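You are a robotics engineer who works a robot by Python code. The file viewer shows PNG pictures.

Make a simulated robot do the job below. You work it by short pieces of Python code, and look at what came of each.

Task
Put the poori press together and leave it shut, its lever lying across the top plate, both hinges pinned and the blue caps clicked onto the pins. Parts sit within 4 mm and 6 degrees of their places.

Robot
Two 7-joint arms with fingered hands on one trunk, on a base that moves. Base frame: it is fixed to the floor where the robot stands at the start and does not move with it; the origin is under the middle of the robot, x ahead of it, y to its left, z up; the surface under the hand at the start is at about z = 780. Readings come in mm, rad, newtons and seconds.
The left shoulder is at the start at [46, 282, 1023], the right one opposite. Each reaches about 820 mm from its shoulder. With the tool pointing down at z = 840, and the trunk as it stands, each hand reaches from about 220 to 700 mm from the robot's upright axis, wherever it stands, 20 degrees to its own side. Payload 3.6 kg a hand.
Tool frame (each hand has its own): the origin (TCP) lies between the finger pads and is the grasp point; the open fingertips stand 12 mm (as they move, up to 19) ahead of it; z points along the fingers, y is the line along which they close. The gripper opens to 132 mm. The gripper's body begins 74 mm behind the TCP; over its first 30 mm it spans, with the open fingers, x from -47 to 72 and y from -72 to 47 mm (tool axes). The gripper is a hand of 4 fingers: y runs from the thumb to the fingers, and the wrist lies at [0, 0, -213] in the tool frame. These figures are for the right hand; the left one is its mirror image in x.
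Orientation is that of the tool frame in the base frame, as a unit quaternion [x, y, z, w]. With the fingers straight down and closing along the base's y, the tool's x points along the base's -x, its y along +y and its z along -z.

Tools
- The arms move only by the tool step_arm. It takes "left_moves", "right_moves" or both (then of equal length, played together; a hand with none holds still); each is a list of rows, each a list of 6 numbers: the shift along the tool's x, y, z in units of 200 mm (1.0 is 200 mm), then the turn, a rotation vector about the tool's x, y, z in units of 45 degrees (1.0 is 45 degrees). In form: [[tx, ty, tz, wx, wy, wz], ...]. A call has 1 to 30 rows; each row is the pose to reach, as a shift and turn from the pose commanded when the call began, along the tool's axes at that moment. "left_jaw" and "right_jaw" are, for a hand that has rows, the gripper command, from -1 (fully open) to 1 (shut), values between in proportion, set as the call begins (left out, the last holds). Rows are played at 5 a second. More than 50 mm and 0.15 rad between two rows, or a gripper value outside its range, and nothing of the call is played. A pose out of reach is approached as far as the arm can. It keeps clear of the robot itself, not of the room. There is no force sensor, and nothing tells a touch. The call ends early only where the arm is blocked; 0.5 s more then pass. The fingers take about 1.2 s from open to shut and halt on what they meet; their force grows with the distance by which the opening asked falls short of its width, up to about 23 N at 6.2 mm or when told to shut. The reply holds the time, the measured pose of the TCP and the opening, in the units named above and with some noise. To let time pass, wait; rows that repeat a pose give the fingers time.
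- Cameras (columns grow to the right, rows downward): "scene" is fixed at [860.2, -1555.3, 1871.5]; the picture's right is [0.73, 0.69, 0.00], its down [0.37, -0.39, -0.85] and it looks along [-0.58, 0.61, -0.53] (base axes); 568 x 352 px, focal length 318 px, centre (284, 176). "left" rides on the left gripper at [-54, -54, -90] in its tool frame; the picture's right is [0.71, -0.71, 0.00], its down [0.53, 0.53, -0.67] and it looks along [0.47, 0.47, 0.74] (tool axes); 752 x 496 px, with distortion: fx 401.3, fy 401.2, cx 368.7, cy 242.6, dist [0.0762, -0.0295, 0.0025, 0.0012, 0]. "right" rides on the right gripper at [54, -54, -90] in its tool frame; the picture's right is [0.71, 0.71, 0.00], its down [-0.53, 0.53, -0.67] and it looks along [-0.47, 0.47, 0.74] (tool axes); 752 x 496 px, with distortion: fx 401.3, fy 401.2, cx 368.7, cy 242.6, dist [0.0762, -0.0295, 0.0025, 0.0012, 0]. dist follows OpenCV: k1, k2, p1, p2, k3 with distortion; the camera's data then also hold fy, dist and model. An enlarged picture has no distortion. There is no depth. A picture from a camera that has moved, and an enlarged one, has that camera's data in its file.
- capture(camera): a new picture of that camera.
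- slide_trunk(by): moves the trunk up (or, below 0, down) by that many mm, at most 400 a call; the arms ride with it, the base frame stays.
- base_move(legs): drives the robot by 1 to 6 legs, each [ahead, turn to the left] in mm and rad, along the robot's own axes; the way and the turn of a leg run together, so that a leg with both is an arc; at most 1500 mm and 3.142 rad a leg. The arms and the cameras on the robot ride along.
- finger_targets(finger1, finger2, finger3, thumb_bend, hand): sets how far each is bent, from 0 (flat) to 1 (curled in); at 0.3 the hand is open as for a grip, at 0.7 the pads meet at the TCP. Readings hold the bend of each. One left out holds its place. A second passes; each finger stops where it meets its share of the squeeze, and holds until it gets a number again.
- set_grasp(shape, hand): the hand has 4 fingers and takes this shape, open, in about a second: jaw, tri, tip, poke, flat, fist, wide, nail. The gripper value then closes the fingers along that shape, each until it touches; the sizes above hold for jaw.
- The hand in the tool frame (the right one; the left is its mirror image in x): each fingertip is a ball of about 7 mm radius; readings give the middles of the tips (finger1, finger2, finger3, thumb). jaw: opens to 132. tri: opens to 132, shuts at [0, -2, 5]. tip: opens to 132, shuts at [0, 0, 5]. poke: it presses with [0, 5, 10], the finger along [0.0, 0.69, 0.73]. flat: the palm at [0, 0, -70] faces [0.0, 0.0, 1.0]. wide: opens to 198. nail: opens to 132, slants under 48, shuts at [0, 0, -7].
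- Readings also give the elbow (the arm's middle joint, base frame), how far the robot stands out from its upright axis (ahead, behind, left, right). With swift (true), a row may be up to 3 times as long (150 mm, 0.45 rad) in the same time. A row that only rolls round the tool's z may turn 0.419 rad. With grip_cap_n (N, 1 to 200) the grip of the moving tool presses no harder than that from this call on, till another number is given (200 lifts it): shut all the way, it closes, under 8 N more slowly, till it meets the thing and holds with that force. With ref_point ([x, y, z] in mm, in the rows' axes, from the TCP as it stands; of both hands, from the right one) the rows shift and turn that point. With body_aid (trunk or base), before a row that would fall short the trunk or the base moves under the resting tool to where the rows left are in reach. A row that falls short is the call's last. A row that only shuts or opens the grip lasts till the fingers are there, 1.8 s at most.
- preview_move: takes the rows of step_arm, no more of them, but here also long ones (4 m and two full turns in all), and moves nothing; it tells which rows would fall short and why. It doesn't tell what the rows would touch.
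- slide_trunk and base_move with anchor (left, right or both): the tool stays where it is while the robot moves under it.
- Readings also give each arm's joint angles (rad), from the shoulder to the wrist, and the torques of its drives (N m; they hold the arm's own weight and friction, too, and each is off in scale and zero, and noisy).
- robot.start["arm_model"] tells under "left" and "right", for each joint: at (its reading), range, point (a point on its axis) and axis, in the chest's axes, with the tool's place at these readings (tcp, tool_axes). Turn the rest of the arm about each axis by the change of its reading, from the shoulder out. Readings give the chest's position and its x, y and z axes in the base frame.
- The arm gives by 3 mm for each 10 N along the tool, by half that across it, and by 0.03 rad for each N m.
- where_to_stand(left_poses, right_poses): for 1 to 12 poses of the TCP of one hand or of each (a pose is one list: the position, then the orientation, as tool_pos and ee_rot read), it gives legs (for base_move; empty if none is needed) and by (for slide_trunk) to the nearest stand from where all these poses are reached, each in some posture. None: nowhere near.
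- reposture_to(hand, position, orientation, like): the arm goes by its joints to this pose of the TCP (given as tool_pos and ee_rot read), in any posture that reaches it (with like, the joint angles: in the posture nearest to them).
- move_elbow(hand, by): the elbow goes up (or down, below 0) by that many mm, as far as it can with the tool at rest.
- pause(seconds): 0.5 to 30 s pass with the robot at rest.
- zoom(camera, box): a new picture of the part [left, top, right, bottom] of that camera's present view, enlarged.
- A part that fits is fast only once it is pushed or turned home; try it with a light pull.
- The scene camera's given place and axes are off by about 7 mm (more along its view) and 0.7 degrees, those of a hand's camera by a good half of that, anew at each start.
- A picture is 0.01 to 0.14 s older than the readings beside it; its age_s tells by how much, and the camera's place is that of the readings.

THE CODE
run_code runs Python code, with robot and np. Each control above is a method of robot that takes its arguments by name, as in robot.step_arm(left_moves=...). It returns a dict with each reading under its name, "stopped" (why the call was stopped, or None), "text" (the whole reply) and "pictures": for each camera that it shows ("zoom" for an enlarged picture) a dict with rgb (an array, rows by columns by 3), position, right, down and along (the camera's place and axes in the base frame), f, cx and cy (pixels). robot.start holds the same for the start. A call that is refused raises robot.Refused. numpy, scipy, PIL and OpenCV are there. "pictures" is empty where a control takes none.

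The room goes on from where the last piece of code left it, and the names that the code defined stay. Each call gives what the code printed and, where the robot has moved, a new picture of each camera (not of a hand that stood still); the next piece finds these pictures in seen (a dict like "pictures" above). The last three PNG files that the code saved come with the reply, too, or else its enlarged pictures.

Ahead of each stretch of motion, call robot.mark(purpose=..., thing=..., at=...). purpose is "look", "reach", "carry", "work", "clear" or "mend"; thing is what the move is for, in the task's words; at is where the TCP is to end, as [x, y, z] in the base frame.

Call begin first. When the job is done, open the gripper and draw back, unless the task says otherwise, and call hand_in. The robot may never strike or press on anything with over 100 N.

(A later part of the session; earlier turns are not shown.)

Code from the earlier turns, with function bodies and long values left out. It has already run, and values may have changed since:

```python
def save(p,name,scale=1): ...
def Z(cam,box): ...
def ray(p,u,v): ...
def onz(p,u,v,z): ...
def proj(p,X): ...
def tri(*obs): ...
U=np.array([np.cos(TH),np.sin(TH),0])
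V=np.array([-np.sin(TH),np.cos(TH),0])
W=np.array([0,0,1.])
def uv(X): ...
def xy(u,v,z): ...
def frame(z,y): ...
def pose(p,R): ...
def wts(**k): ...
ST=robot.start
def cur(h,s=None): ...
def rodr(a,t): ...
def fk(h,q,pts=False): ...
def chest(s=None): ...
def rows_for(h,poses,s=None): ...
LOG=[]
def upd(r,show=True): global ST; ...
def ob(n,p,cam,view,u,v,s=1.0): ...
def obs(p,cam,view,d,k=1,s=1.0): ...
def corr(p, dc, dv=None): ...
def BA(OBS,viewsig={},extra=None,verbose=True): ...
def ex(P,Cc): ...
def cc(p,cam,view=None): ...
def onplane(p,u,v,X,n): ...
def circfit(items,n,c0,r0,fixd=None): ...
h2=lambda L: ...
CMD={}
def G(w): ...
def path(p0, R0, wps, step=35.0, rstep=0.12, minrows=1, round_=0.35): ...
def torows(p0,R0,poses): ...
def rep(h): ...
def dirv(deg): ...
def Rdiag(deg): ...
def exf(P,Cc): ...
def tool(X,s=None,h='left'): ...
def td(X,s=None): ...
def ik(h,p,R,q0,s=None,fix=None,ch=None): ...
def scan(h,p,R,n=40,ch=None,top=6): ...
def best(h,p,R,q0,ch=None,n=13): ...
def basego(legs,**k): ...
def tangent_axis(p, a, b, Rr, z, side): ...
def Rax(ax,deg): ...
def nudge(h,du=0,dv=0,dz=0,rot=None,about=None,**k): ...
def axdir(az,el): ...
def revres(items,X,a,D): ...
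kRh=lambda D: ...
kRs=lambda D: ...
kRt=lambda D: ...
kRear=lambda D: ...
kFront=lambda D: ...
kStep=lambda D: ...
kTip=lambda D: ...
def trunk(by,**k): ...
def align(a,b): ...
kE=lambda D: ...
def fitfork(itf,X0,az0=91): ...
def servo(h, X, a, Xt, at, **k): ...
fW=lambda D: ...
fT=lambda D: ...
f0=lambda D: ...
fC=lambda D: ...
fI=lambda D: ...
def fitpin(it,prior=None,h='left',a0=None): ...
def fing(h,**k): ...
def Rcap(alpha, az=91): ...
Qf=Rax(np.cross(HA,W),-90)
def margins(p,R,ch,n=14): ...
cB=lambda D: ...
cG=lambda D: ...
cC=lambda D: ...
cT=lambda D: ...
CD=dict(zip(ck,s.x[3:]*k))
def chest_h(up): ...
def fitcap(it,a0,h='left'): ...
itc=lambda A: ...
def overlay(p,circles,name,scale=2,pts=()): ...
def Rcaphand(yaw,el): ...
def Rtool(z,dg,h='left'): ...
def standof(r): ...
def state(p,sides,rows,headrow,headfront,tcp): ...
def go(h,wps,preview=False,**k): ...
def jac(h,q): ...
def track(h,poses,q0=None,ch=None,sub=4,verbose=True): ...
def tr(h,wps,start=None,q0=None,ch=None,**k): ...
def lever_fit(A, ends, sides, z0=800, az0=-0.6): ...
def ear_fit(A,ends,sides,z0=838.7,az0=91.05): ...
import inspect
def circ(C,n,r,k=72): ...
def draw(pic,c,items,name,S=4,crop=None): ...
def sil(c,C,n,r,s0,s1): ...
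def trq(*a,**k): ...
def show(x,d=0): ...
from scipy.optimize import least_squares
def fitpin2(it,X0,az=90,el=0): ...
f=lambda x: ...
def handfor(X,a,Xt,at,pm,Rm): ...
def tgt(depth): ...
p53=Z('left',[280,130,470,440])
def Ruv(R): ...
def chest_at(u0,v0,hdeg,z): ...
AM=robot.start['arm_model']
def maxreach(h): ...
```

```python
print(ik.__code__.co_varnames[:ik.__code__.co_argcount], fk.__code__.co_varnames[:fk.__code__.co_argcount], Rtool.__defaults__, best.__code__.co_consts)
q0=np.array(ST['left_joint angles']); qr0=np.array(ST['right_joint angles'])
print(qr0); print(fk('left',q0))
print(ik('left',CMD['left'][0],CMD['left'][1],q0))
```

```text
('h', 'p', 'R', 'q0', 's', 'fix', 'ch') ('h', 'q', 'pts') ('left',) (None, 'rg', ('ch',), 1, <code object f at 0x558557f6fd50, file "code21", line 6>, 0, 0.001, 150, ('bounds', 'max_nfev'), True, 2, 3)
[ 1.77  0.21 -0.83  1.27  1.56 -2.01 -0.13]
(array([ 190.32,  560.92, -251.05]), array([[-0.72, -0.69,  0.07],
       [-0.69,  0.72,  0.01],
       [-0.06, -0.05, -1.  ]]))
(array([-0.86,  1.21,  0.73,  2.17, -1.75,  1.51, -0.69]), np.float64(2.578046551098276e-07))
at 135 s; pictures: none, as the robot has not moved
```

```python
from scipy.spatial.transform import Rotation as Rot
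RG={h:np.array(AM[h]['range']) for h in('left','right')}
def fkp(h,q):
    m=AM[h]; P=[np.array(x,float) for x in m['point']]; A=[np.array(x,float)/np.linalg.norm(x) for x in m['axis']]
    R=np.eye(3); t=np.zeros(3); pts=[]
    for i in range(7):
        Ri=Rot.from_rotvec(A[i]*(q[i]-m['at'][i])).as_matrix()
        pts.append(R@P[i]+t)
        t=t+R@(P[i]-Ri@P[i]); R=R@Ri
    return R@np.array(m['tcp'])+t,R@np.array(m['tool_axes']).T,pts
print(fkp('left',q0)[0],uv(chest()[0]+chest()[1]@fkp('left',q0)[2][3]),uv(ST['left_elbow']))
rng=np.random.default_rng(0)
def family(h,p,R,ch,n=24):
    pl=ch[1].T@(p-ch[0]); Rl=ch[1].T@R; out=[]
    lo,hi=RG[h][:,0],RG[h][:,1]
    def f(q):
        a,b,_=fkp(h,q); return np.r_[a-pl,200*Rot.from_matrix(b@Rl.T).as_rotvec()]
    for k in range(n):
        s=least_squares(f,lo+(hi-lo)*rng.uniform(.1,.9,7),bounds=(lo,hi),max_nfev=60)
        if np.abs(s.fun).max()<0.5:
            q=s.x; out.append((uv(ch[0]+ch[1]@fkp(h,q)[2][3]),min((q-lo).min(),(hi-q).min()),q))
    out.sort(key=lambda o:-o[0][2])
    return out
def pf(h,p,R,ch,n=24):
    o=family(h,p,R,ch,n)
    for e,m,q in o[::max(1,len(o)//8)]: print('  elbow',e.round(),'m %.2f'%m,q.round(2))
    if not o: print('  none')
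ch=chest_at(100,450,-6,900)
print('L near'); pf('left',xy(618.3,524,839),Rcaphand(0,2),ch)
print('L far'); pf('left',xy(828,528,823),Rcaphand(8,5),ch)
```

```text
[ 190.32  560.92 -251.05] [ 635.86  717.68 1068.01] [ 637.62  721.19 1069.8 ]
L near
  elbow [ 452.  851. 1057.] m 0.04 [ 2.18  1.07 -2.52  1.8   1.13  1.08  2.92]
  elbow [ 447.  877. 1036.] m 0.02 [ 2.07  1.16 -2.34  1.81  1.    0.97  2.99]
  elbow [ 446.  881. 1032.] m 0.00 [ 2.06  1.18 -2.31  1.81  0.98  0.95  3.  ]
  elbow [430. 930. 959.] m 0.26 [ 1.61  1.31 -1.68  1.82 -2.6  -0.72  0.19]
  elbow [425. 939. 931.] m 0.08 [ 1.44  1.31 -1.44  1.82 -2.78 -0.67  0.34]
  elbow [414. 945. 855.] m 0.67 [ 1.06  1.2  -0.89  1.81 -0.2   0.65 -2.33]
  elbow [412. 944. 842.] m 0.71 [ 1.01  1.17 -0.81  1.81 -0.3   0.66 -2.25]
  elbow [409. 939. 821.] m 0.71 [ 0.94  1.11 -0.69  1.8  -0.45  0.69 -2.13]
  elbow [404. 923. 777.] m 0.72 [ 0.82  0.98 -0.47  1.79 -0.73  0.79 -1.92]
  elbow [400. 900. 741.] m 0.72 [ 0.76  0.83 -0.3   1.79 -0.95  0.91 -1.77]
  elbow [397. 872. 711.] m 0.72 [ 0.72  0.7  -0.16  1.79  2.03 -1.04  1.46]
  elbow [395. 834. 685.] m 0.73 [ 0.71  0.53 -0.01  1.79 -1.27  1.2  -1.61]
  elbow [394. 797. 669.] m 0.66 [ 0.72  0.39  0.11  1.79  1.75 -1.35  1.57]
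  elbow [395. 731. 658.] m 0.41 [ 0.76  0.17  0.32  1.79  1.56 -1.6   1.59]
L far
  elbow [514. 769. 907.] m 0.32 [ 1.66  0.69 -1.9   0.53 -2.55 -1.21  0.52]
  elbow [512. 776. 893.] m 0.01 [ 1.58  0.7  -1.59  0.54 -2.86 -1.17  0.6 ]
  elbow [509. 779. 865.] m 0.01 [ 1.45  0.67 -1.02  0.54  2.85 -1.17  0.76]
  elbow [509. 776. 862.] m 0.09 [ 1.43  0.65 -0.95  0.52  2.78 -1.18  0.78]
  elbow [508. 777. 861.] m 0.50 [ 1.43  0.66 -0.94  0.53 -0.37  1.18 -2.36]
  elbow [508. 776. 860.] m 0.50 [ 1.43  0.65 -0.92  0.53 -0.39  1.18 -2.36]
  elbow [508. 773. 853.] m 0.28 [ 1.4   0.63 -0.76  0.53  2.59 -1.2   0.82]
  elbow [507. 769. 846.] m 0.49 [ 1.37  0.6  -0.61  0.53 -0.72  1.23 -2.28]
  elbow [507. 769. 845.] m 0.49 [ 1.37  0.59 -0.58  0.53 -0.74  1.23 -2.28]
  elbow [506. 766. 842.] m 0.49 [ 1.36  0.57 -0.51  0.53  2.32 -1.24  0.88]
  elbow [506. 763. 839.] m 0.49 [ 1.35  0.55 -0.42  0.53  2.23 -1.26  0.9 ]
  elbow [507. 710. 828.] m 0.45 [ 1.39  0.28  0.71  0.53 -2.04  1.56 -2.22]
at 135 s; pictures: none, as the robot has not moved
```

```python
ps=Z('scene',[432,170,456,188]); save(ps,'S54.png',2)
pc,Rc=CMD['left']
for yawp in (0,20,45):
  for mid in [(540,290,880),(600,250,880),(480,320,880)]:
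    wps=[(pc+45*W-4*V,Rc),(xy(*mid),Rdiag((87+yawp)/2)),(xy(453,184,845),Rdiag(yawp)),(xy(453,184,807),Rdiag(yawp))]
    r,s=trq('left',wps);print(yawp,mid,s.strip())
print('near, back stand'); pf('left',xy(618.3,524,839),Rcaphand(0,2),chest_at(-30,464,-6,900))
print('pick'); pf('left',xy(453,184,807),Rdiag(0),chest())
```

```text
0 (540, 290, 880) track: end [-1.13  2.56  0.6   1.75 -1.05  0.7  -1.86] err 22.6 max step 0.23 min margin 0.00 elbow end [ 535.  395. 1239.] elbow min z 1071 max v 718
0 (600, 250, 880) track: end [-1.13  2.56  0.61  1.75 -1.06  0.7  -1.86] err 21.9 max step 0.34 min margin 0.00 elbow end [ 536.  395. 1237.] elbow min z 1071 max v 718
0 (480, 320, 880) track: end [-1.14  2.55  0.63  1.75 -1.08  0.72 -1.84] err 22.5 max step 0.21 min margin 0.01 elbow end [ 539.  397. 1235.] elbow min z 1071 max v 718
20 (540, 290, 880) track: end [-1.13  2.55  0.61  1.75 -1.06  0.71 -1.5 ] err 23.8 max step 0.27 min margin 0.01 elbow end [ 537.  397. 1238.] elbow min z 1070 max v 718
20 (600, 250, 880) track: end [-1.12  2.56  0.6   1.75 -1.05  0.7  -1.51] err 23.3 max step 0.38 min margin 0.00 elbow end [ 535.  395. 1239.] elbow min z 1070 max v 718
20 (480, 320, 880) track: end [-1.13  2.55  0.61  1.76 -1.07  0.7  -1.5 ] err 24.3 max step 0.26 min margin 0.01 elbow end [ 538.  397. 1238.] elbow min z 1070 max v 718
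45 (540, 290, 880) track: end [-1.11  2.55  0.59  1.77 -1.06  0.69 -1.07] err 26.6 max step 0.34 min margin 0.01 elbow end [ 537.  398. 1241.] elbow min z 1071 max v 718
45 (600, 250, 880) track: end [-1.12  2.56  0.6   1.75 -1.05  0.7  -1.07] err 23.2 max step 0.35 min margin 0.00 elbow end [ 535.  395. 1239.] elbow min z 1070 max v 718
45 (480, 320, 880) track: end [-1.11  2.56  0.59  1.76 -1.05  0.69 -1.07] err 26.2 max step 0.28 min margin 0.01 elbow end [ 536.  397. 1242.] elbow min z 1071 max v 718
near, back stand
  elbow [366. 840. 954.] m 0.38 [ 1.76  0.92 -1.93  1.09 -2.48 -1.1   0.32]
  elbow [364. 849. 939.] m 0.24 [ 1.68  0.94 -1.78  1.09 -2.62 -1.05  0.39]
  elbow [352. 860. 843.] m 0.07 [ 1.27  0.85 -0.89  1.08  2.8  -1.02  0.86]
  elbow [351. 857. 834.] m 0.76 [ 1.24  0.82 -0.81  1.08 -0.42  1.03 -2.25]
  elbow [351. 857. 834.] m 0.76 [ 1.24  0.82 -0.81  1.08 -0.43  1.03 -2.25]
  elbow [348. 845. 808.] m 0.40 [ 1.17  0.74 -0.58  1.08  2.47 -1.1   1.01]
  elbow [348. 840. 801.] m 0.45 [ 1.15  0.71 -0.52  1.08  2.41 -1.12  1.04]
  elbow [346. 830. 788.] m 0.84 [ 1.12  0.65 -0.4   1.07 -0.87  1.17 -2.05]
  elbow [345. 816. 776.] m 0.78 [ 1.1   0.59 -0.27  1.07 -1.01  1.23 -2.  ]
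  elbow [345. 811. 772.] m 0.75 [ 1.09  0.56 -0.22  1.07  2.09 -1.25  1.16]
  elbow [344. 800. 764.] m 0.71 [ 1.09  0.51 -0.12  1.07  1.99 -1.3   1.18]
  elbow [343. 790. 759.] m 0.66 [ 1.08  0.47 -0.05  1.07  1.91 -1.35  1.2 ]
  elbow [343. 693. 754.] m 0.26 [ 1.18  0.11  0.63  1.08  1.25 -1.75  1.21]
  elbow [342. 738. 747.] m 0.45 [ 1.11  0.27  0.31  1.07 -1.59  1.56 -1.91]
  elbow [342. 734. 747.] m 0.43 [ 1.11  0.25  0.35  1.07  1.52 -1.58  1.24]
pick
  elbow [ 529.  352. 1243.] m 0.00 [ 1.97  1.16 -2.56  1.8  -1.12  0.64 -1.79]
  elbow [ 581.  383. 1187.] m 0.54 [ 1.63  1.36 -2.02  1.81  1.72 -0.94  1.48]
  elbow [ 598.  396. 1154.] m 0.70 [ 1.39  1.4  -1.7   1.82 -1.52  1.08 -1.64]
  elbow [ 608.  406. 1122.] m 0.70 [ 1.15  1.39 -1.38  1.82 -1.6   1.21 -1.64]
  elbow [ 610.  411. 1107.] m 0.70 [ 1.05  1.38 -1.24  1.81 -1.63  1.27 -1.65]
  elbow [ 612.  423. 1055.] m 0.54 [ 0.77  1.28 -0.83  1.8  -1.76  1.47 -1.67]
  elbow [ 604.  431. 1011.] m 0.37 [ 0.61  1.16 -0.57  1.8   1.27 -1.63  1.43]
  elbow [231. 346. 929.] m 0.06 [ 1.03 -0.29  1.22  1.82 -0.96 -1.95 -0.24]
  elbow [239. 351. 918.] m 0.01 [ 0.98 -0.27  1.15  1.81 -0.91 -1.99 -0.21]
at 135 s; pictures: S54.png
```

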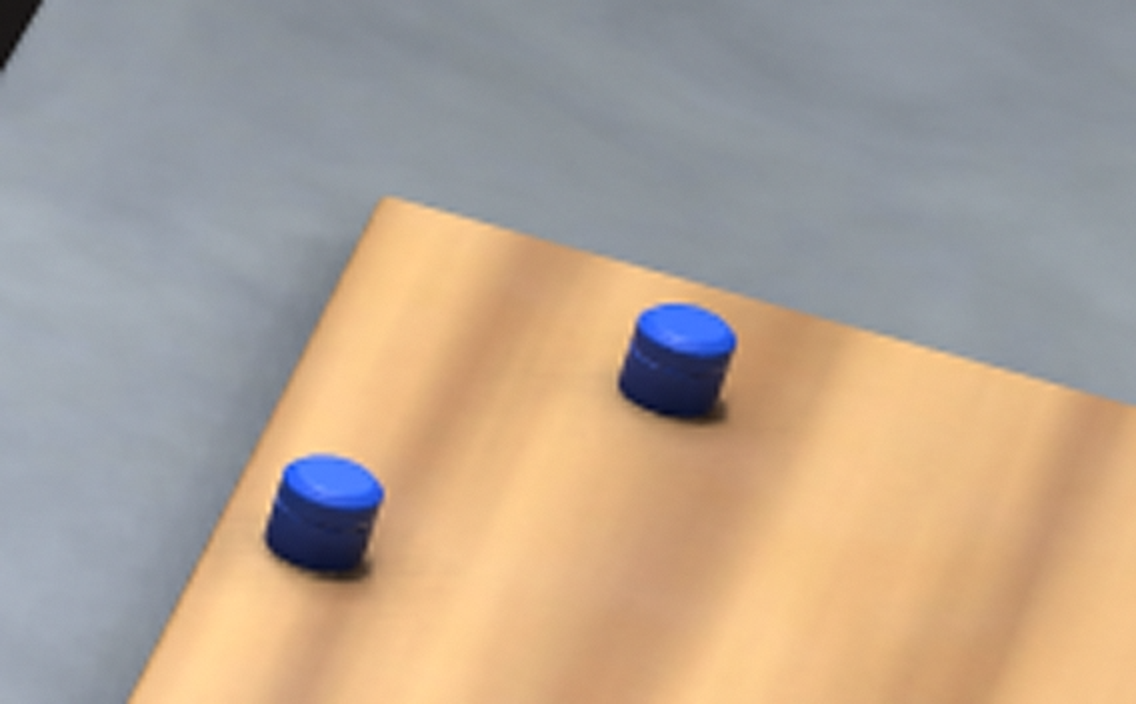

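```python
cs=cc(ps,'scene','S')
print(uv(onz(cs,333/2-.5,482/2-.5,807.5)),uv(onz(cs,686/2-.5,330/2-.5,807.5)))
res=[]
for mids in [[(660,230,865)],[(640,180,865)],[(620,330,865),(620,200,850)],[(680,300,865),(620,170,850)],[(700,300,865),(660,170,850)],[(560,300,850)],[(620,340,862),(560,220,835)],[(680,200,870),(560,130,860)]]:
    n=len(mids)
    wps=[(pc+30*W-6*V,Rc)]+[(xy(*m),Rdiag(87-87*(i+1)/(n+1))) for i,m in enumerate(mids)]+[(xy(453,184,842),Rdiag(0)),(xy(453,184,807),Rdiag(0))]
    r,s=trq('left',wps);print(mids,s.strip())
# joint interpolation
r,s=trq('left',[(pc+70*W-20*V,Rc)]); qa=r[0]; qb=ik('left',xy(453,184,870),Rdiag(0),np.array([0.9,1.3,-1,1.8,-1.7,1.4,-1.65]))[0]
c0=chest()
for t in np.linspace(0,1,9):
    a,b,_=fkp('left',qa+(qb-qa)*t); print(uv(c0[0]+c0[1]@a).round(),Ruv(c0[1]@b)[:,2].round(2))
```

```text
[452.98 185.6  807.5 ] [500.21 281.04 807.5 ]
[(660, 230, 865)] track: end [ 0.61  1.16 -0.57  1.8  -1.87  1.64 -1.71] err 0.0 max step 0.32 min margin 0.29 elbow end [ 604.  431. 1010.] elbow min z 1010 max v 716
[(640, 180, 865)] track: end [ 0.62  1.17 -0.59  1.8  -1.87  1.62 -1.71] err 0.0 max step 0.37 min margin 0.29 elbow end [ 605.  431. 1013.] elbow min z 1013 max v 716
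[(620, 330, 865), (620, 200, 850)] track: end [ 0.62  1.16 -0.58  1.8  -1.87  1.63 -1.71] err 0.0 max step 0.38 min margin 0.29 elbow end [ 604.  431. 1011.] elbow min z 1011 max v 716
[(680, 300, 865), (620, 170, 850)] track: end [ 0.61  1.15 -0.56  1.8  -1.88  1.64 -1.71] err 0.0 max step 0.31 min margin 0.29 elbow end [ 603.  431. 1008.] elbow min z 1008 max v 716
[(700, 300, 865), (660, 170, 850)] track: end [ 0.6   1.14 -0.54  1.8  -1.89  1.65 -1.72] err 0.0 max step 0.28 min margin 0.29 elbow end [ 602.  432. 1005.] elbow min z 1005 max v 716
[(560, 300, 850)] track: end [ 0.63  1.17 -0.59  1.8  -1.86  1.62 -1.71] err 0.0 max step 0.32 min margin 0.29 elbow end [ 605.  430. 1014.] elbow min z 1014 max v 716
[(620, 340, 862), (560, 220, 835)] track: end [ 0.62  1.17 -0.58  1.8  -1.87  1.63 -1.71] err 0.0 max step 0.37 min margin 0.29 elbow end [ 605.  431. 1013.] elbow min z 1013 max v 716
[(680, 200, 870), (560, 130, 860)] track: end [ 0.62  1.17 -0.59  1.8  -1.86  1.62 -1.71] err 0.0 max step 0.38 min margin 0.29 elbow end [ 605.  431. 1013.] elbow min z 1013 max v 716
[621. 404. 909.] [ 0.   -0.02 -1.  ]
[592. 371. 883.] [-0.08 -0.03 -1.  ]
[561. 337. 865.] [-0.15 -0.03 -0.99]
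[530. 305. 853.] [-0.18 -0.01 -0.98]
[502. 276. 847.] [-0.19  0.   -0.98]
[479. 250. 846.] [-0.18  0.02 -0.98]
[462. 227. 850.] [-0.14  0.02 -0.99]
[453. 205. 857.] [-0.08  0.02 -1.  ]
[453. 184. 870.] [-0. -0. -1.]
at 135 s; pictures: none, as the robot has not moved
```

```python
def play(left=None,right=None,wl=None,wr=None,base='cmd',check=True,**k):
    a={}; n=max(len(x) for x in(left,right) if x)
    for h,ps_,w in(('left',left,wl),('right',right,wr)):
        if not ps_: continue
        ps_=list(ps_)+[ps_[-1]]*(n-len(ps_))
        p0,R0=(CMD[h] if (base=='cmd' and h in CMD) else cur(h))[:2]
        a[h+'_moves']=torows(p0,R0,ps_)
    if check:
        t=robot.preview_move(**a)['text']
        if 'every row is in reach' not in t:
            print(t); raise RuntimeError('not in reach, nothing moved')
    for h,ps_,w in(('left',left,wl),('right',right,wr)):
        if ps_ and w is not None: a[h+'_jaw']=G(w)
    r=robot.step_arm(**a,**k); upd(r,False)
    for h,ps_ in(('left',left),('right',right)):
        if ps_: CMD[h]=ps_[-1]; rep(h)
    return r
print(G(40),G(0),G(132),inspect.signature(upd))
pc,Rc=CMD['left']
CA=xy(453,185,791.5)
P=[(pc,Rc),(pc+1*W-1*V,Rc),(pc+6*W-2*V,Rc),(pc+16*W-4*V,Rc)]
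P+=path(*P[-1],[(pc+28*W-22*V,Rc),(xy(560,300,852),Rdiag(45)),(xy(453,185,840),Rdiag(0))],step=28)
print(len(P))
r,s=trq('left',P,step=100,rstep=1,round_=0);print(s)
robot.mark(purpose='reach',thing='first blue cap',at=[float(x) for x in xy(453,185,807)])
play(left=P,wl=38)
p55=Z('left',[300,80,450,230]); save(p55,'L55.png',2)
ps=Z('scene',[460,150,525,195]); save(ps,'S55.png',2)
```

```text
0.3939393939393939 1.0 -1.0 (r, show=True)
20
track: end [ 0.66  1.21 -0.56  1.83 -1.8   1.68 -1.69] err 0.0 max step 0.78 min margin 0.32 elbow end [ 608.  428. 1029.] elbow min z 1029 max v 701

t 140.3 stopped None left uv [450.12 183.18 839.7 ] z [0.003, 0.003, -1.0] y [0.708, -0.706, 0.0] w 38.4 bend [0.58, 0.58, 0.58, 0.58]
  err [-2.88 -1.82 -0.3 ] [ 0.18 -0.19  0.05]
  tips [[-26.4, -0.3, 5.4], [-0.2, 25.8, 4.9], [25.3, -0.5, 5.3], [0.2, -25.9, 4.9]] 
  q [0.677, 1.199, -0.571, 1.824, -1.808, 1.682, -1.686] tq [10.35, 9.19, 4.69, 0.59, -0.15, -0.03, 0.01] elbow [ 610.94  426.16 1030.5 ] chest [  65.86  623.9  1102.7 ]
at 140 s; pictures: scene, left, L55.png, S55.png
```

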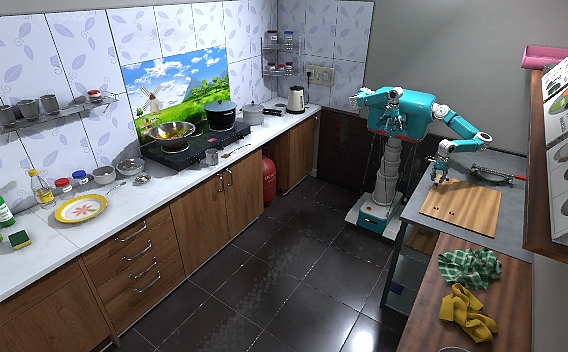

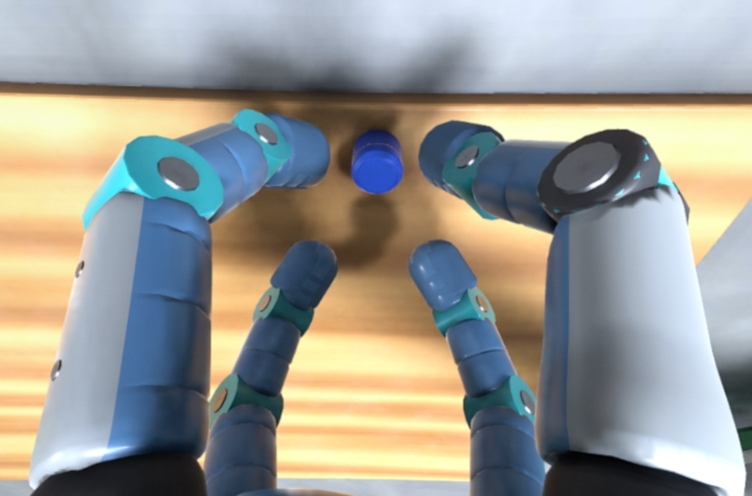

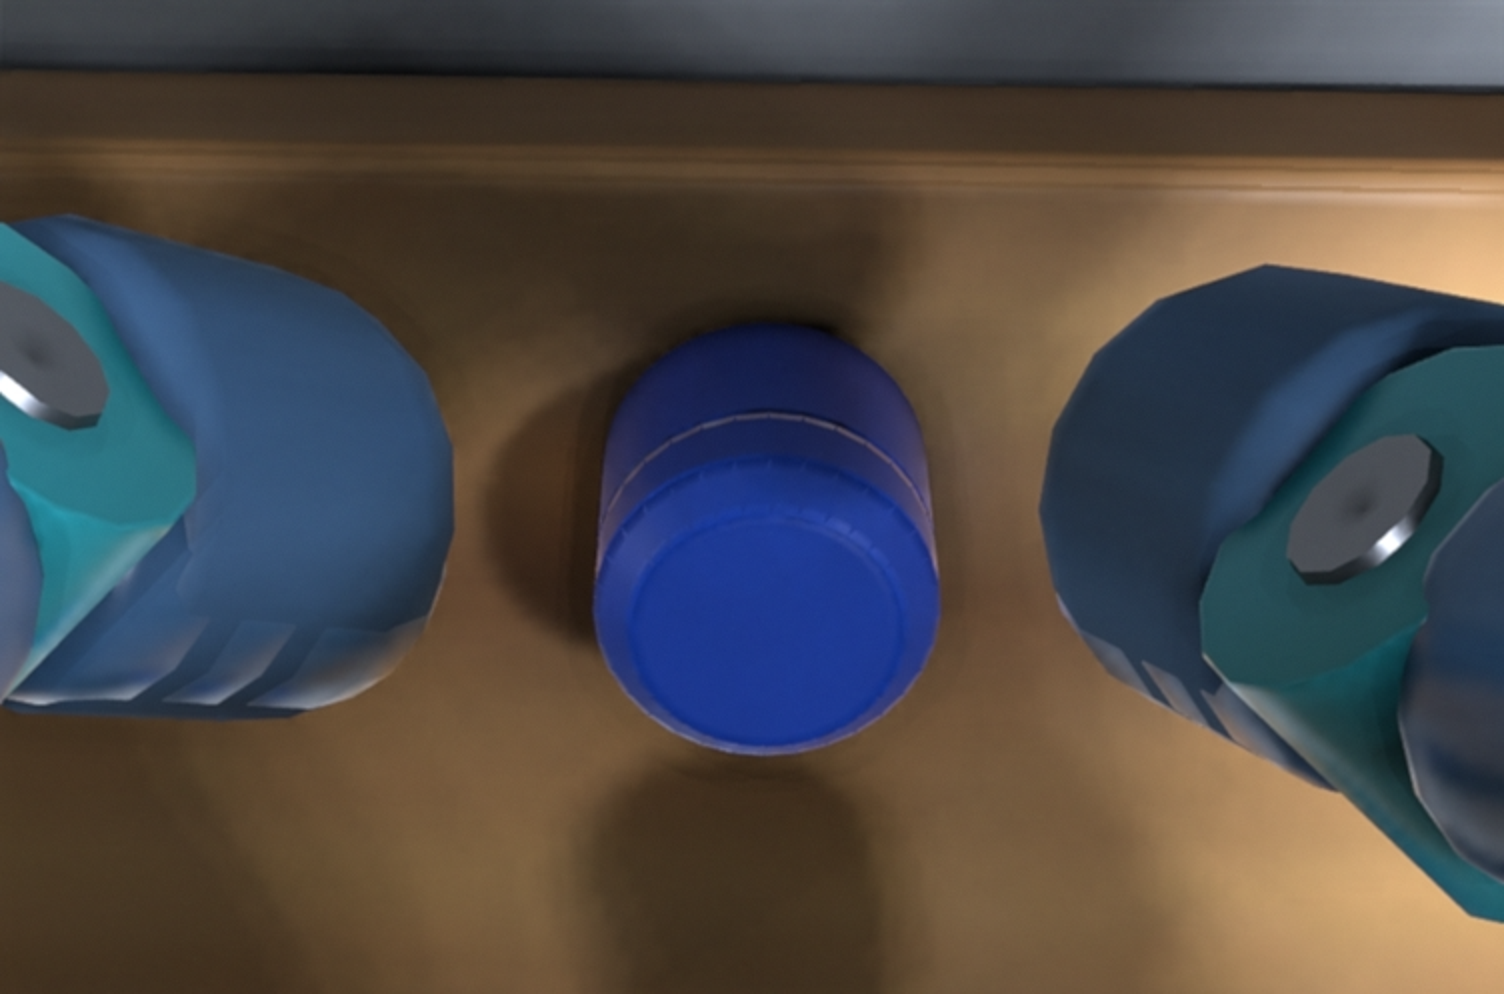

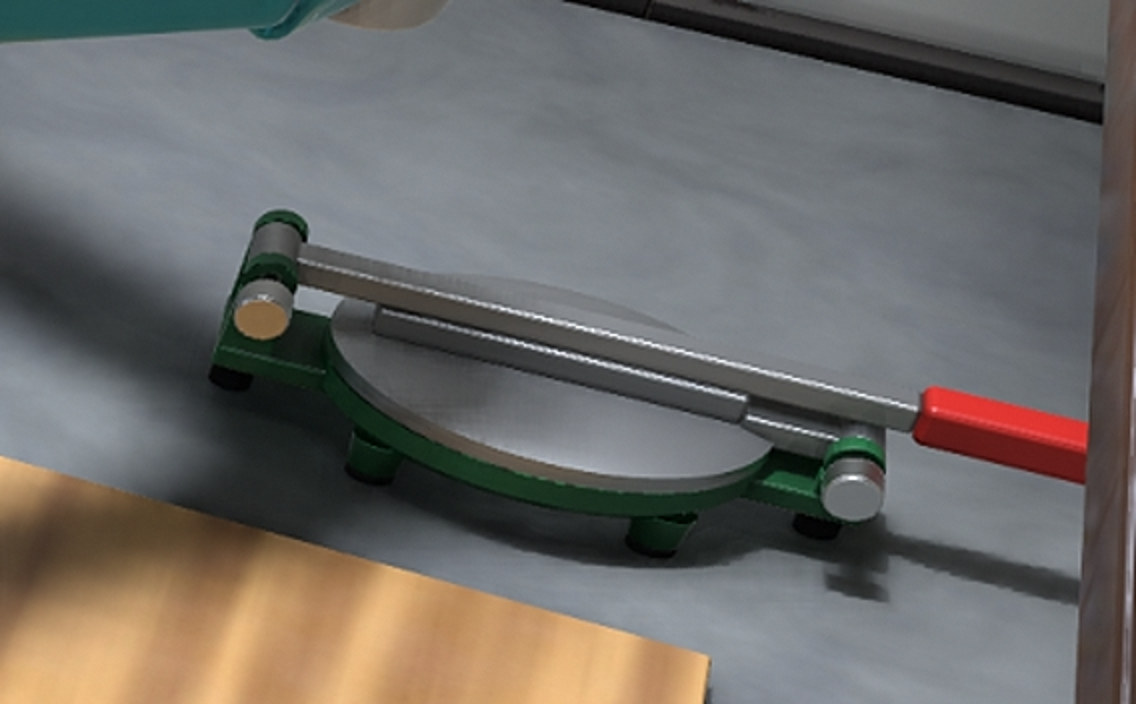

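```python
c=cc(p55,'left')
it=[(c,'rim',cB,[(770,323)]),(c,'rim',cG,[(768,413)]),(c,'rim',cC,[(768,459),(594,600),(941,600),(766,755)]),(c,'rim',cT,[(633,630),(903,630),(767,514),(767,745)])]
s=least_squares(lambda x: revres(it,x,W,CD),xy(453,185,791)); CA=s.x
print(uv(CA),np.abs(s.fun).max(),td(CA))
pm,Rm=cur('left')[:2]
T=np.array(ST['left_fingertips']); print(T.mean(0),uv(pm+Rm@T.mean(0)))
```

```text
[453.76 186.17 794.89] 0.372505761645586 [ 3.49  2.85 44.83]
[-0.27 -0.22  5.12] [449.79 183.16 834.57]
at 140 s; pictures: none, as the robot has not moved
```

```python
pc,Rc=CMD['left']
d=4.2*U+2.8*V
P=path(pc,Rc,[(pc+d-14*W,Rc),(pc+d-31.2*W,Rc)],step=9)
play(left=P)
p56=Z('left',[305,150,445,290]); save(p56,'L56.png',2)
```

```text
t 141.9 stopped None left uv [456.65 187.92 808.9 ] z [0.004, 0.001, -1.0] y [0.708, -0.706, 0.002] w 38.4 bend [0.58, 0.58, 0.58, 0.58]
  err [-0.55  0.12  0.1 ] [ 0.07 -0.22  0.05]
  tips [[-26.4, -0.3, 5.4], [-0.2, 25.8, 4.9], [25.3, -0.5, 5.3], [0.2, -25.9, 4.9]] 
  q [0.621, 1.189, -0.595, 1.813, -1.852, 1.616, -1.702] tq [10.22, 9.33, 4.48, 1.14, -0.22, 0.06, 0.09] elbow [ 607.22  435.84 1021.4 ] chest [  65.95  623.88 1102.6 ]
at 142 s; pictures: scene, left, L56.png
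```

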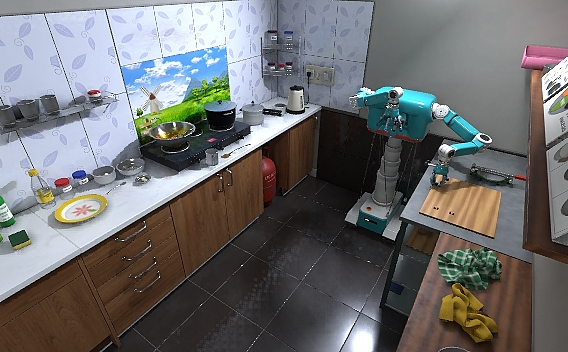

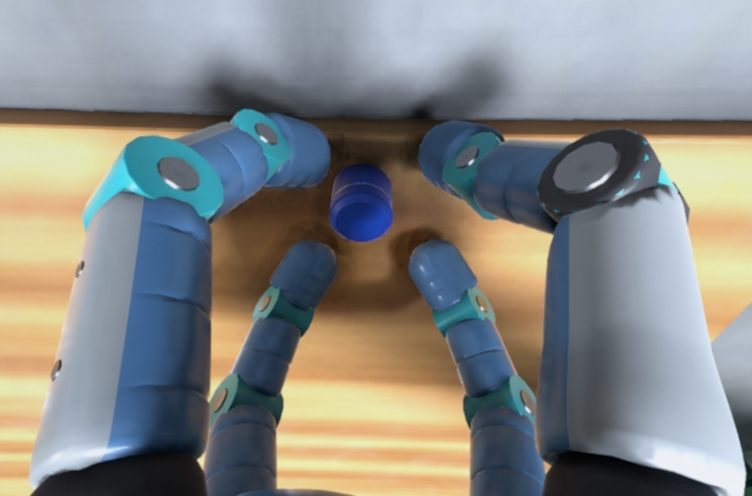

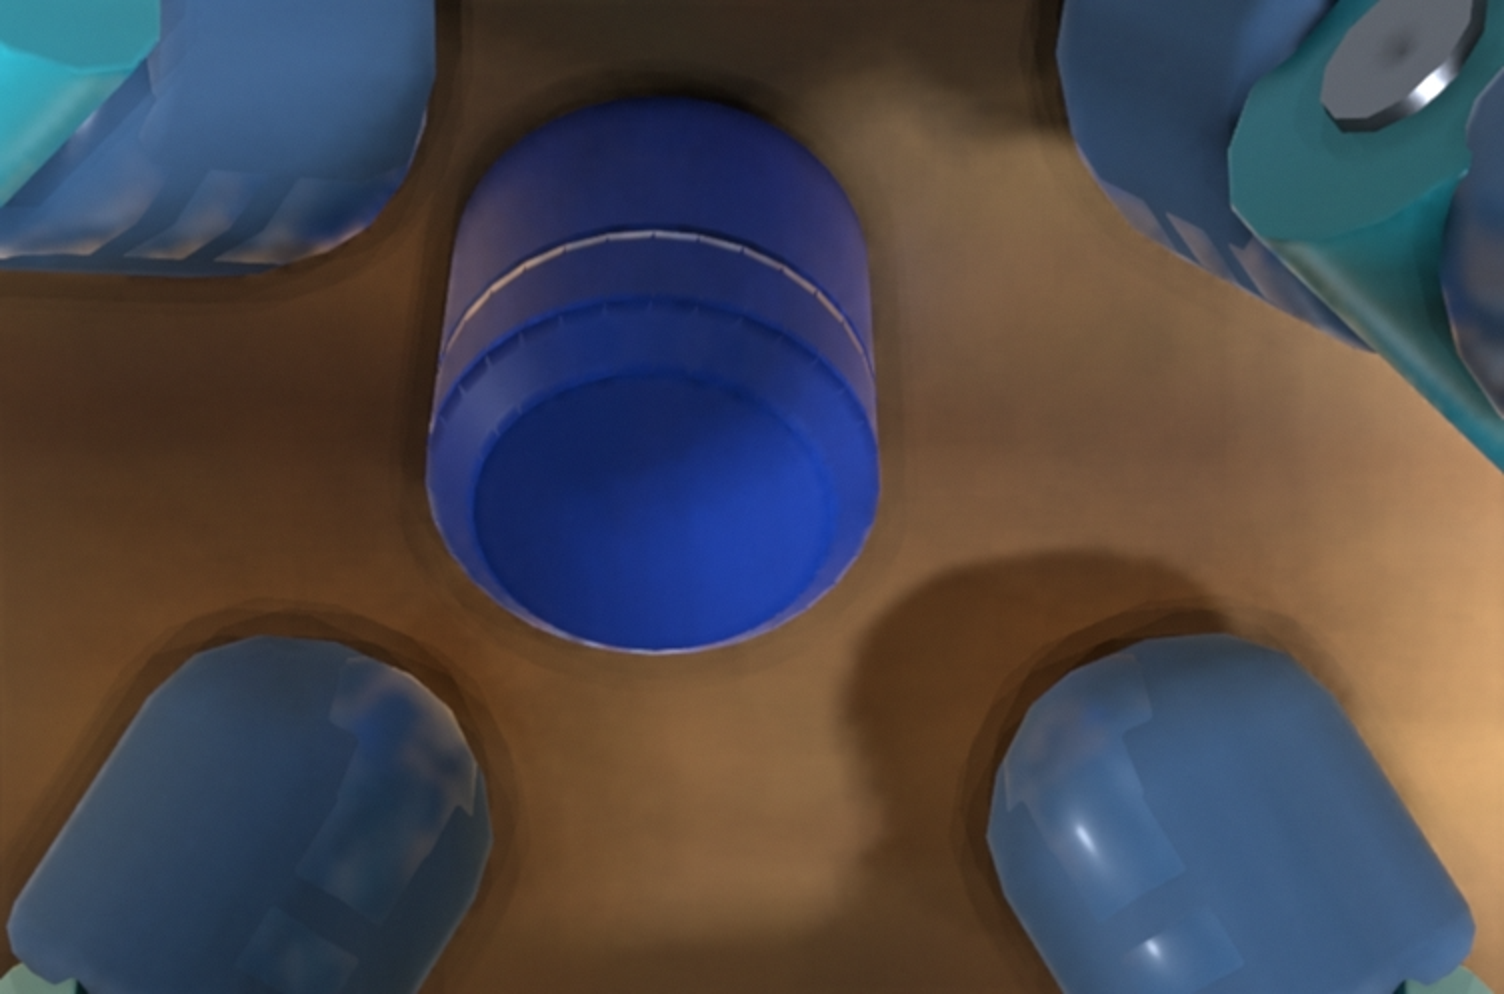

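```python
c=cc(p56,'left')
it=[(c,'rim',cB,[(662,97)]),(c,'rim',cG,[(655,231)]),(c,'rim',cC,[(652,298),(426,475),(879,478),(655,654)]),(c,'rim',cT,[(474,505),(833,508),(652,369),(655,648)])]
s=least_squares(lambda x: revres(it,x,W,CD),xy(453,185,791)); CA=s.x
print(uv(CA),np.abs(s.fun).max(),td(CA))
pm,Rm=cur('left')[:2]
print(uv(onz(c,655/2,508/2,792.5+16.4)))
```

```text
[454.71 184.75 793.81] 0.4710976583015794 [-2.   -3.19 15.08]
[455.27 184.8  808.9 ]
at 142 s; pictures: none, as the robot has not moved
```

```python
pc,Rc=CMD['left']
pn=pc-1.8*U-3.2*V
play(left=[(pn,Rc)]*7,wl=0,grip_cap_n=8)
p57=Z('left',[305,150,445,290]); save(p57,'L57.png',2)
```

```text
t 143.5 stopped None left uv [453.61 183.82 809.7 ] z [0.004, 0.001, -1.0] y [0.708, -0.706, 0.002] w 13.7 bend [0.66, 0.66, 0.66, 0.66]
  err [-1.79 -0.78  0.9 ] [ 0.07 -0.22  0.05]
  tips [[-13.1, -0.2, 4.0], [-0.1, 13.1, 4.5], [13.4, 0.2, 5.2], [-0.2, -12.9, 5.1]] 
  q [0.635, 1.178, -0.602, 1.801, -1.855, 1.621, -1.702] tq [9.82, 9.04, 4.72, 0.75, -0.12, 0.05, 0.04] elbow [ 606.3   431.13 1019.9 ] chest [  65.86  623.9  1102.6 ]
at 144 s; pictures: scene, left, L57.png
```

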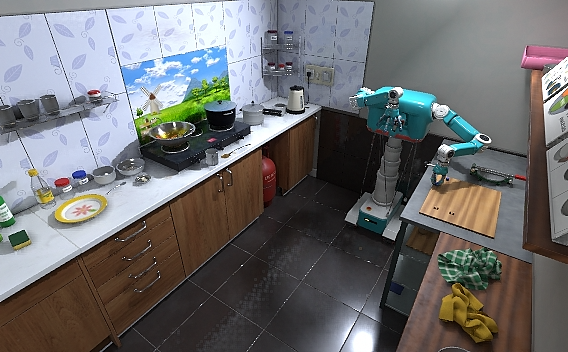

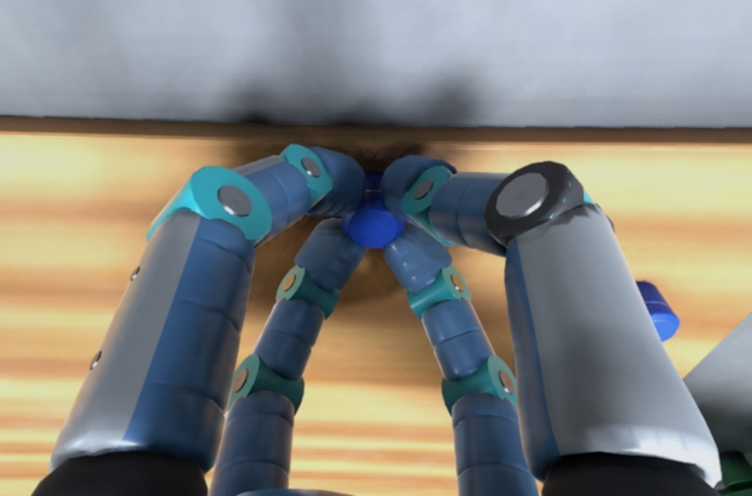

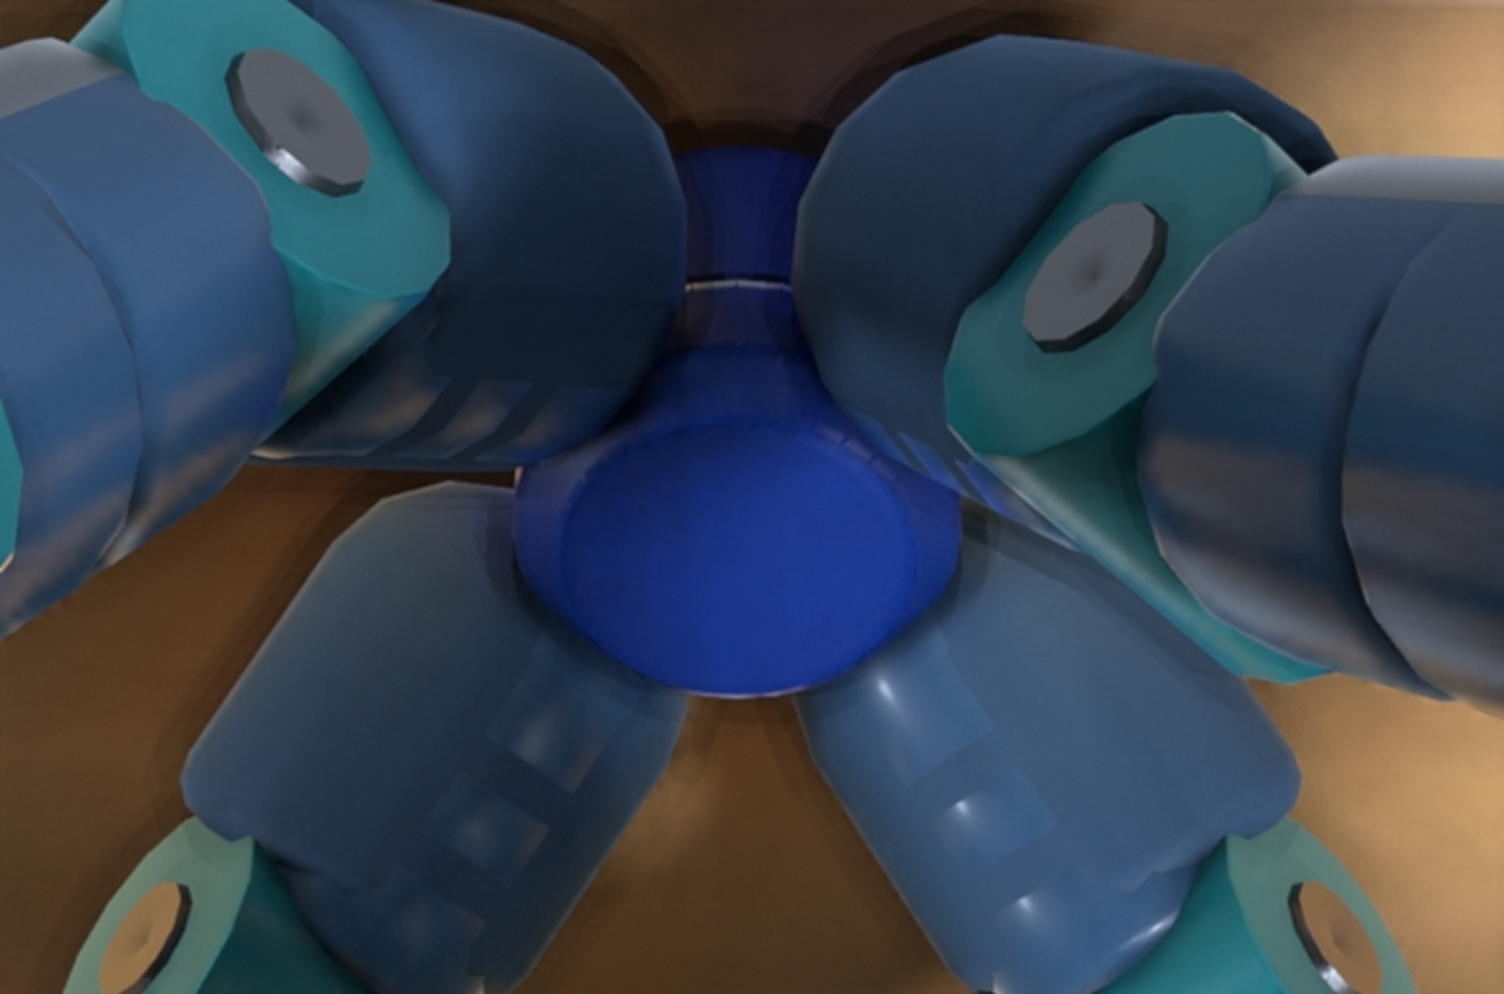

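```python
def drive(b,legs):
    u,v,h=b; tr_=[]
    for L,t in legs:
        for k in range(40):
            h+=t/80; u+=L/40*np.cos(h); v+=L/40*np.sin(h); h+=t/80
            cs_=[(u+a*np.cos(h)-l*np.sin(h),v+a*np.sin(h)+l*np.cos(h)) for a in(-253,253) for l in(-215,215)]
            tr_.append((max(c[0] for c in cs_),max(c[1] for c in cs_)))
    return (round(u),round(v),round(np.degrees(h),1)),np.max(tr_,0).round()
def baseuv():
    b=ST['robot x, y, heading']; q=uv(np.r_[b[:2],0]); return q[0],q[1],b[2]-np.radians(11)
b0=baseuv(); print(b0)
legs=[[262,np.radians(-9)],[-130,np.radians(95.2)]]
print(drive(b0,legs))
B1=(-30,464,np.radians(-6))
def mapto(p,R,Bfrom,Bto,dz):
    Q=Rot.from_rotvec([0,0,Bto[2]-Bfrom[2]]).as_matrix()
    return xy(Bto[0],Bto[1],0)+Q@(p-xy(Bfrom[0],Bfrom[1],0))+dz*W,Q@R
def Rback(az,el): return Rtool(axdir(az,-el),-W,'right')
print(Ruv(Rback(65,25)).round(2), Ruv(Rback(65,25))@np.array([54,-54,-90]))
LR=mapto(xy(617,560,862),Rcaphand(0,3),B1,b0,200)
RR=mapto(xy(606,380,866),Rback(65,25),B1,b0,200)
print(uv(LR[0]),uv(RR[0]),uv(cur('right')[0]),Ruv(cur('right')[1]).round(2))
pc,Rc=CMD['left']
wl=[(pc+60*W,Rc),LR]
r,s=trq('left',wl);print(s)
r,s=trq('right',[RR]);print(s)
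print('R near');pf('right',xy(620,415,841),Rback(65,25),chest_at(-30,464,-6,900))
print('R far');pf('right',xy(831,420,823),Rback(50,30),chest_at(100,450,-6,900))
```

```text
(np.float64(66.24730091405105), np.float64(631.1555237194738), np.float64(-1.6099862177193762))
((-33, 464, np.float64(-6.0)), array([346., 887.]))
[[ 0.77  0.51  0.38]
 [-0.03 -0.57  0.82]
 [ 0.64 -0.64 -0.42]] [-20.83 -44.67 107.25]
[ 204.41   -8.17 1062.  ] [  24.07   -8.98 1066.  ] [  99.1   216.87 1080.4 ] [[ 0.04  1.    0.  ]
 [ 1.   -0.04  0.  ]
 [ 0.    0.   -1.  ]]
track: end [ 1.1   0.52 -0.15  0.83 -1.11  1.41 -2.04] err 0.0 max step 0.09 min margin 0.29 elbow end [ 429.  292. 1011.] elbow min z 1005 max v 429

track: end [ 1.26  0.45 -0.48  1.12  1.58 -1.09  1.72] err 0.0 max step 0.11 min margin 0.00 elbow end [-279.  297. 1043.] elbow min z 1043 max v 297

R near
  elbow [ 303.   95. 1016.] m 0.63 [ 2.02  0.7  -1.94  1.23  0.27  0.46 -2.27]
  elbow [308.  66. 941.] m 1.13 [ 1.71  0.73 -1.37  1.23 -0.73  0.54 -1.61]
  elbow [308.  65. 937.] m 0.49 [ 1.7   0.73 -1.34  1.23  2.37 -0.55  1.55]
  elbow [309.  71. 880.] m 0.96 [ 1.5   0.64 -0.95  1.22  1.91 -0.74  1.76]
  elbow [308.  91. 839.] m 0.92 [ 1.38  0.52 -0.66  1.22  1.63 -0.92  1.81]
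  elbow [305. 128. 800.] m 0.74 [ 1.29  0.34 -0.34  1.21  1.34 -1.14  1.79]
  elbow [302. 161. 784.] m 0.61 [ 1.26  0.21 -0.13  1.21 -1.98  1.28 -1.41]
  elbow [299. 189. 776.] m 0.50 [ 1.26  0.1   0.04  1.21  1.01 -1.39  1.68]
  elbow [297. 201. 774.] m 0.45 [ 1.26  0.05  0.11  1.21  0.94 -1.43  1.65]
R far
  elbow [ 449.  184. 1004.] m 0.26 [ 2.09  0.35 -2.31  0.79  0.54  0.46 -2.08]
  elbow [451. 176. 999.] m 0.09 [ 2.06  0.38 -2.21  0.79 -2.77 -0.44  1.15]
  elbow [457. 148. 965.] m 0.76 [ 1.9   0.45 -1.73  0.8  -0.5   0.46 -1.53]
  elbow [457. 147. 965.] m 0.76 [ 1.9   0.45 -1.72  0.8  -0.51  0.46 -1.52]
  elbow [458. 142. 951.] m 0.48 [ 1.84  0.45 -1.56  0.8   2.38 -0.5   1.74]
  elbow [458. 141. 948.] m 0.76 [ 1.83  0.45 -1.54  0.8  -0.8   0.51 -1.39]
  elbow [459. 140. 945.] m 0.76 [ 1.81  0.45 -1.49  0.8  -0.86  0.52 -1.36]
  elbow [459. 140. 944.] m 0.76 [ 1.81  0.45 -1.48  0.8  -0.87  0.52 -1.36]
  elbow [459. 139. 934.] m 0.74 [ 1.77  0.45 -1.38  0.8   2.13 -0.56  1.84]
  elbow [460. 138. 927.] m 0.76 [ 1.74  0.44 -1.3   0.8  -1.11  0.59 -1.28]
  elbow [460. 140. 904.] m 0.76 [ 1.66  0.41 -1.07  0.79  1.77 -0.68  1.92]
  elbow [459. 144. 892.] m 0.76 [ 1.62  0.38 -0.93  0.79 -1.51  0.74 -1.21]
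  elbow [458. 155. 871.] m 0.71 [ 1.55  0.31 -0.68  0.79 -1.75  0.85 -1.22]
  elbow [457. 160. 864.] m 0.68 [ 1.53  0.28 -0.59  0.79 -1.83  0.89 -1.23]
at 144 s; pictures: none, as the robot has not moved
```

```python
from scipy.spatial.transform import Slerp
def Rmix(Ra,Rb,t): return Slerp([0,1],Rot.from_matrix([Ra,Rb]))(t).as_matrix()
for mid,t in [((400,150,960),0),((380,120,1050),0),((330,60,1060),0),((420,150,1000),0.1),((440,170,900),0.8),((400,100,950),1.0),((420,120,1100),0.2)]:
    wl=[(pc+50*W,Rc),(xy(*mid),Rmix(Rc,LR[1],t)),LR]
    r,s=trq('left',wl);print(mid,t,s.strip())
print(pf('left',LR[0],LR[1],chest()))
```

```text
(400, 150, 960) 0 track: end [ 1.1   0.5  -0.1   0.83 -1.16  1.43 -2.03] err 0.0 max step 0.09 min margin 0.08 elbow end [ 425.  292. 1009.] elbow min z 1008 max v 429
(380, 120, 1050) 0 track: end [ 1.1   0.55 -0.21  0.83 -1.05  1.39 -2.06] err 0.0 max step 0.13 min margin 0.01 elbow end [ 434.  293. 1015.] elbow min z 1015 max v 429
(330, 60, 1060) 0 track: end [ 1.1   0.53 -0.15  0.83 -1.11  1.41 -2.04] err 0.0 max step 0.11 min margin 0.00 elbow end [ 429.  292. 1011.] elbow min z 1011 max v 429
(420, 150, 1000) 0.1 track: end [ 1.1   0.51 -0.12  0.83 -1.13  1.42 -2.04] err 0.0 max step 0.08 min margin 0.10 elbow end [ 427.  292. 1010.] elbow min z 1010 max v 429
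(440, 170, 900) 0.8 track: end [ 1.11  0.57 -0.27  0.83 -0.99  1.36 -2.07] err 0.0 max step 0.10 min margin 0.33 elbow end [ 439.  293. 1018.] elbow min z 958 max v 472
(400, 100, 950) 1.0 track: end [ 1.11  0.56 -0.25  0.83 -1.01  1.37 -2.06] err 0.0 max step 0.08 min margin 0.33 elbow end [ 437.  293. 1017.] elbow min z 951 max v 438
(420, 120, 1100) 0.2 track: end [ 1.1   0.53 -0.15  0.83 -1.11  1.41 -2.04] err 0.0 max step 0.09 min margin 0.00 elbow end [ 429.  292. 1011.] elbow min z 1011 max v 429
  elbow [ 470.  288. 1130.] m 0.42 [ 1.51  0.86 -1.62  0.85  0.33  1.19 -2.58]
  elbow [ 472.  289. 1127.] m 0.02 [ 1.49  0.86 -1.59  0.85 -2.85 -1.19  0.58]
  elbow [ 476.  291. 1107.] m 0.53 [ 1.4   0.85 -1.35  0.85  0.08  1.17 -2.47]
  elbow [ 472.  294. 1065.] m 0.11 [ 1.24  0.77 -0.87  0.84  2.75 -1.2   0.87]
  elbow [ 470.  294. 1060.] m 0.16 [ 1.22  0.76 -0.82  0.84  2.71 -1.21  0.89]
  elbow [ 446.  293. 1024.] m 0.68 [ 1.12  0.61 -0.37  0.83 -0.89  1.33 -2.1 ]
  elbow [ 439.  293. 1018.] m 0.64 [ 1.11  0.58 -0.27  0.83  2.16 -1.36  1.07]
  elbow [ 431.  292. 1012.] m 0.60 [ 1.1   0.53 -0.17  0.83  2.05 -1.4   1.1 ]
  elbow [366. 285. 999.] m 0.31 [ 1.14  0.26  0.49  0.84 -1.75  1.7  -2.  ]
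  elbow [373. 286. 998.] m 0.34 [ 1.13  0.29  0.43  0.83 -1.68  1.67 -2.  ]
None
at 144 s; pictures: none, as the robot has not moved
```

```python
pc,Rc=CMD['left']
PL=[(pc+6*W,Rc),(pc+20*W,Rc)]
PL+=path(*PL[-1],[(pc+60*W-8*U,Rmix(Rc,LR[1],0.1)),(xy(380,110,970),Rmix(Rc,LR[1],0.7)),LR],step=32,rstep=0.12)
pr,Rr=cur('right')[:2]
PR=path(pr,Rr,[RR],step=14,rstep=0.115)
print(len(PL),len(PR))
if 'right' in CMD: print('cmdR',uv(CMD['right'][0])); 
CMD['right']=(pr,Rr)
robot.mark(purpose='carry',thing='first blue cap',at=[float(x) for x in xy(618,524,839)])
play(left=PL,right=PR,wr=0)
r=robot.move_elbow(hand='left',by=90); upd(r,False); rep('left'); print(ST['stands out'])
p58=Z('left',[305,150,445,290]); save(p58,'L58.png',2)
```

```text
22 29
t 150.5 stopped None left uv [ 202.3    -8.46 1062.4 ] z [-0.995, -0.083, -0.052] y [0.095, -0.699, -0.709] w 13.1 bend [0.66, 0.66, 0.66, 0.66]
  err [-2.11 -0.29  0.4 ] [ 0.21  0.05 -0.03]
  tips [[-13.3, 0.2, 5.6], [-0.1, 13.1, 4.5], [13.0, 0.2, 5.9], [-0.2, -12.9, 5.1]] 
  q [1.098, 0.555, -0.216, 0.86, -1.044, 1.372, -2.037] tq [16.65, 6.57, 2.17, 3.4, 0.5, -0.15, 0.04] elbow [ 435.19  293.96 1016.2 ] chest [  65.8  623.6 1102.3]
t 150.5 stopped None right uv [  23.87   -8.21 1069.2 ] z [0.844, -0.327, -0.424] y [-0.535, -0.552, -0.639] w 0.0 bend [0.7, 0.7, 0.7, 0.7]
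  err [-0.2   0.77  3.2 ] [-0.06  0.13  0.11]
  tips [[4.7, -0.4, 5.4], [0.2, 6.4, 7.3], [-4.3, -0.6, 6.0], [-0.3, -5.0, 5.3]] 
  q [1.382, 0.623, -0.853, 1.143, 1.936, -0.869, 1.677] tq [14.55, 3.89, 4.92, 1.6, 0.31, 0.5, -0.02] elbow [-312.47  296.98 1091.  ] chest [  65.8  623.6 1102.3]
t 152.5 stopped None left uv [ 202.58   -8.61 1062.5 ] z [-0.995, -0.084, -0.052] y [0.096, -0.7, -0.708] w 13.1 bend [0.66, 0.66, 0.66, 0.66]
  err [-1.83 -0.44  0.5 ] [0.13 0.02 0.05]
  tips [[-13.3, 0.2, 5.6], [-0.1, 13.1, 4.5], [13.0, 0.2, 5.9], [-0.2, -12.9, 5.1]] 
  q [1.361, 0.85, -1.237, 0.876, -0.028, 1.152, -2.417] tq [16.05, 6.05, 4.29, -0.47, 0.42, 0.13, 0.08] elbow [ 480.28  292.23 1098.  ] chest [  65.04  622.83 1102.7 ]
[673.0, 261.0, 485.0, 441.0]
at 153 s; pictures: scene, right, left, L58.png
```

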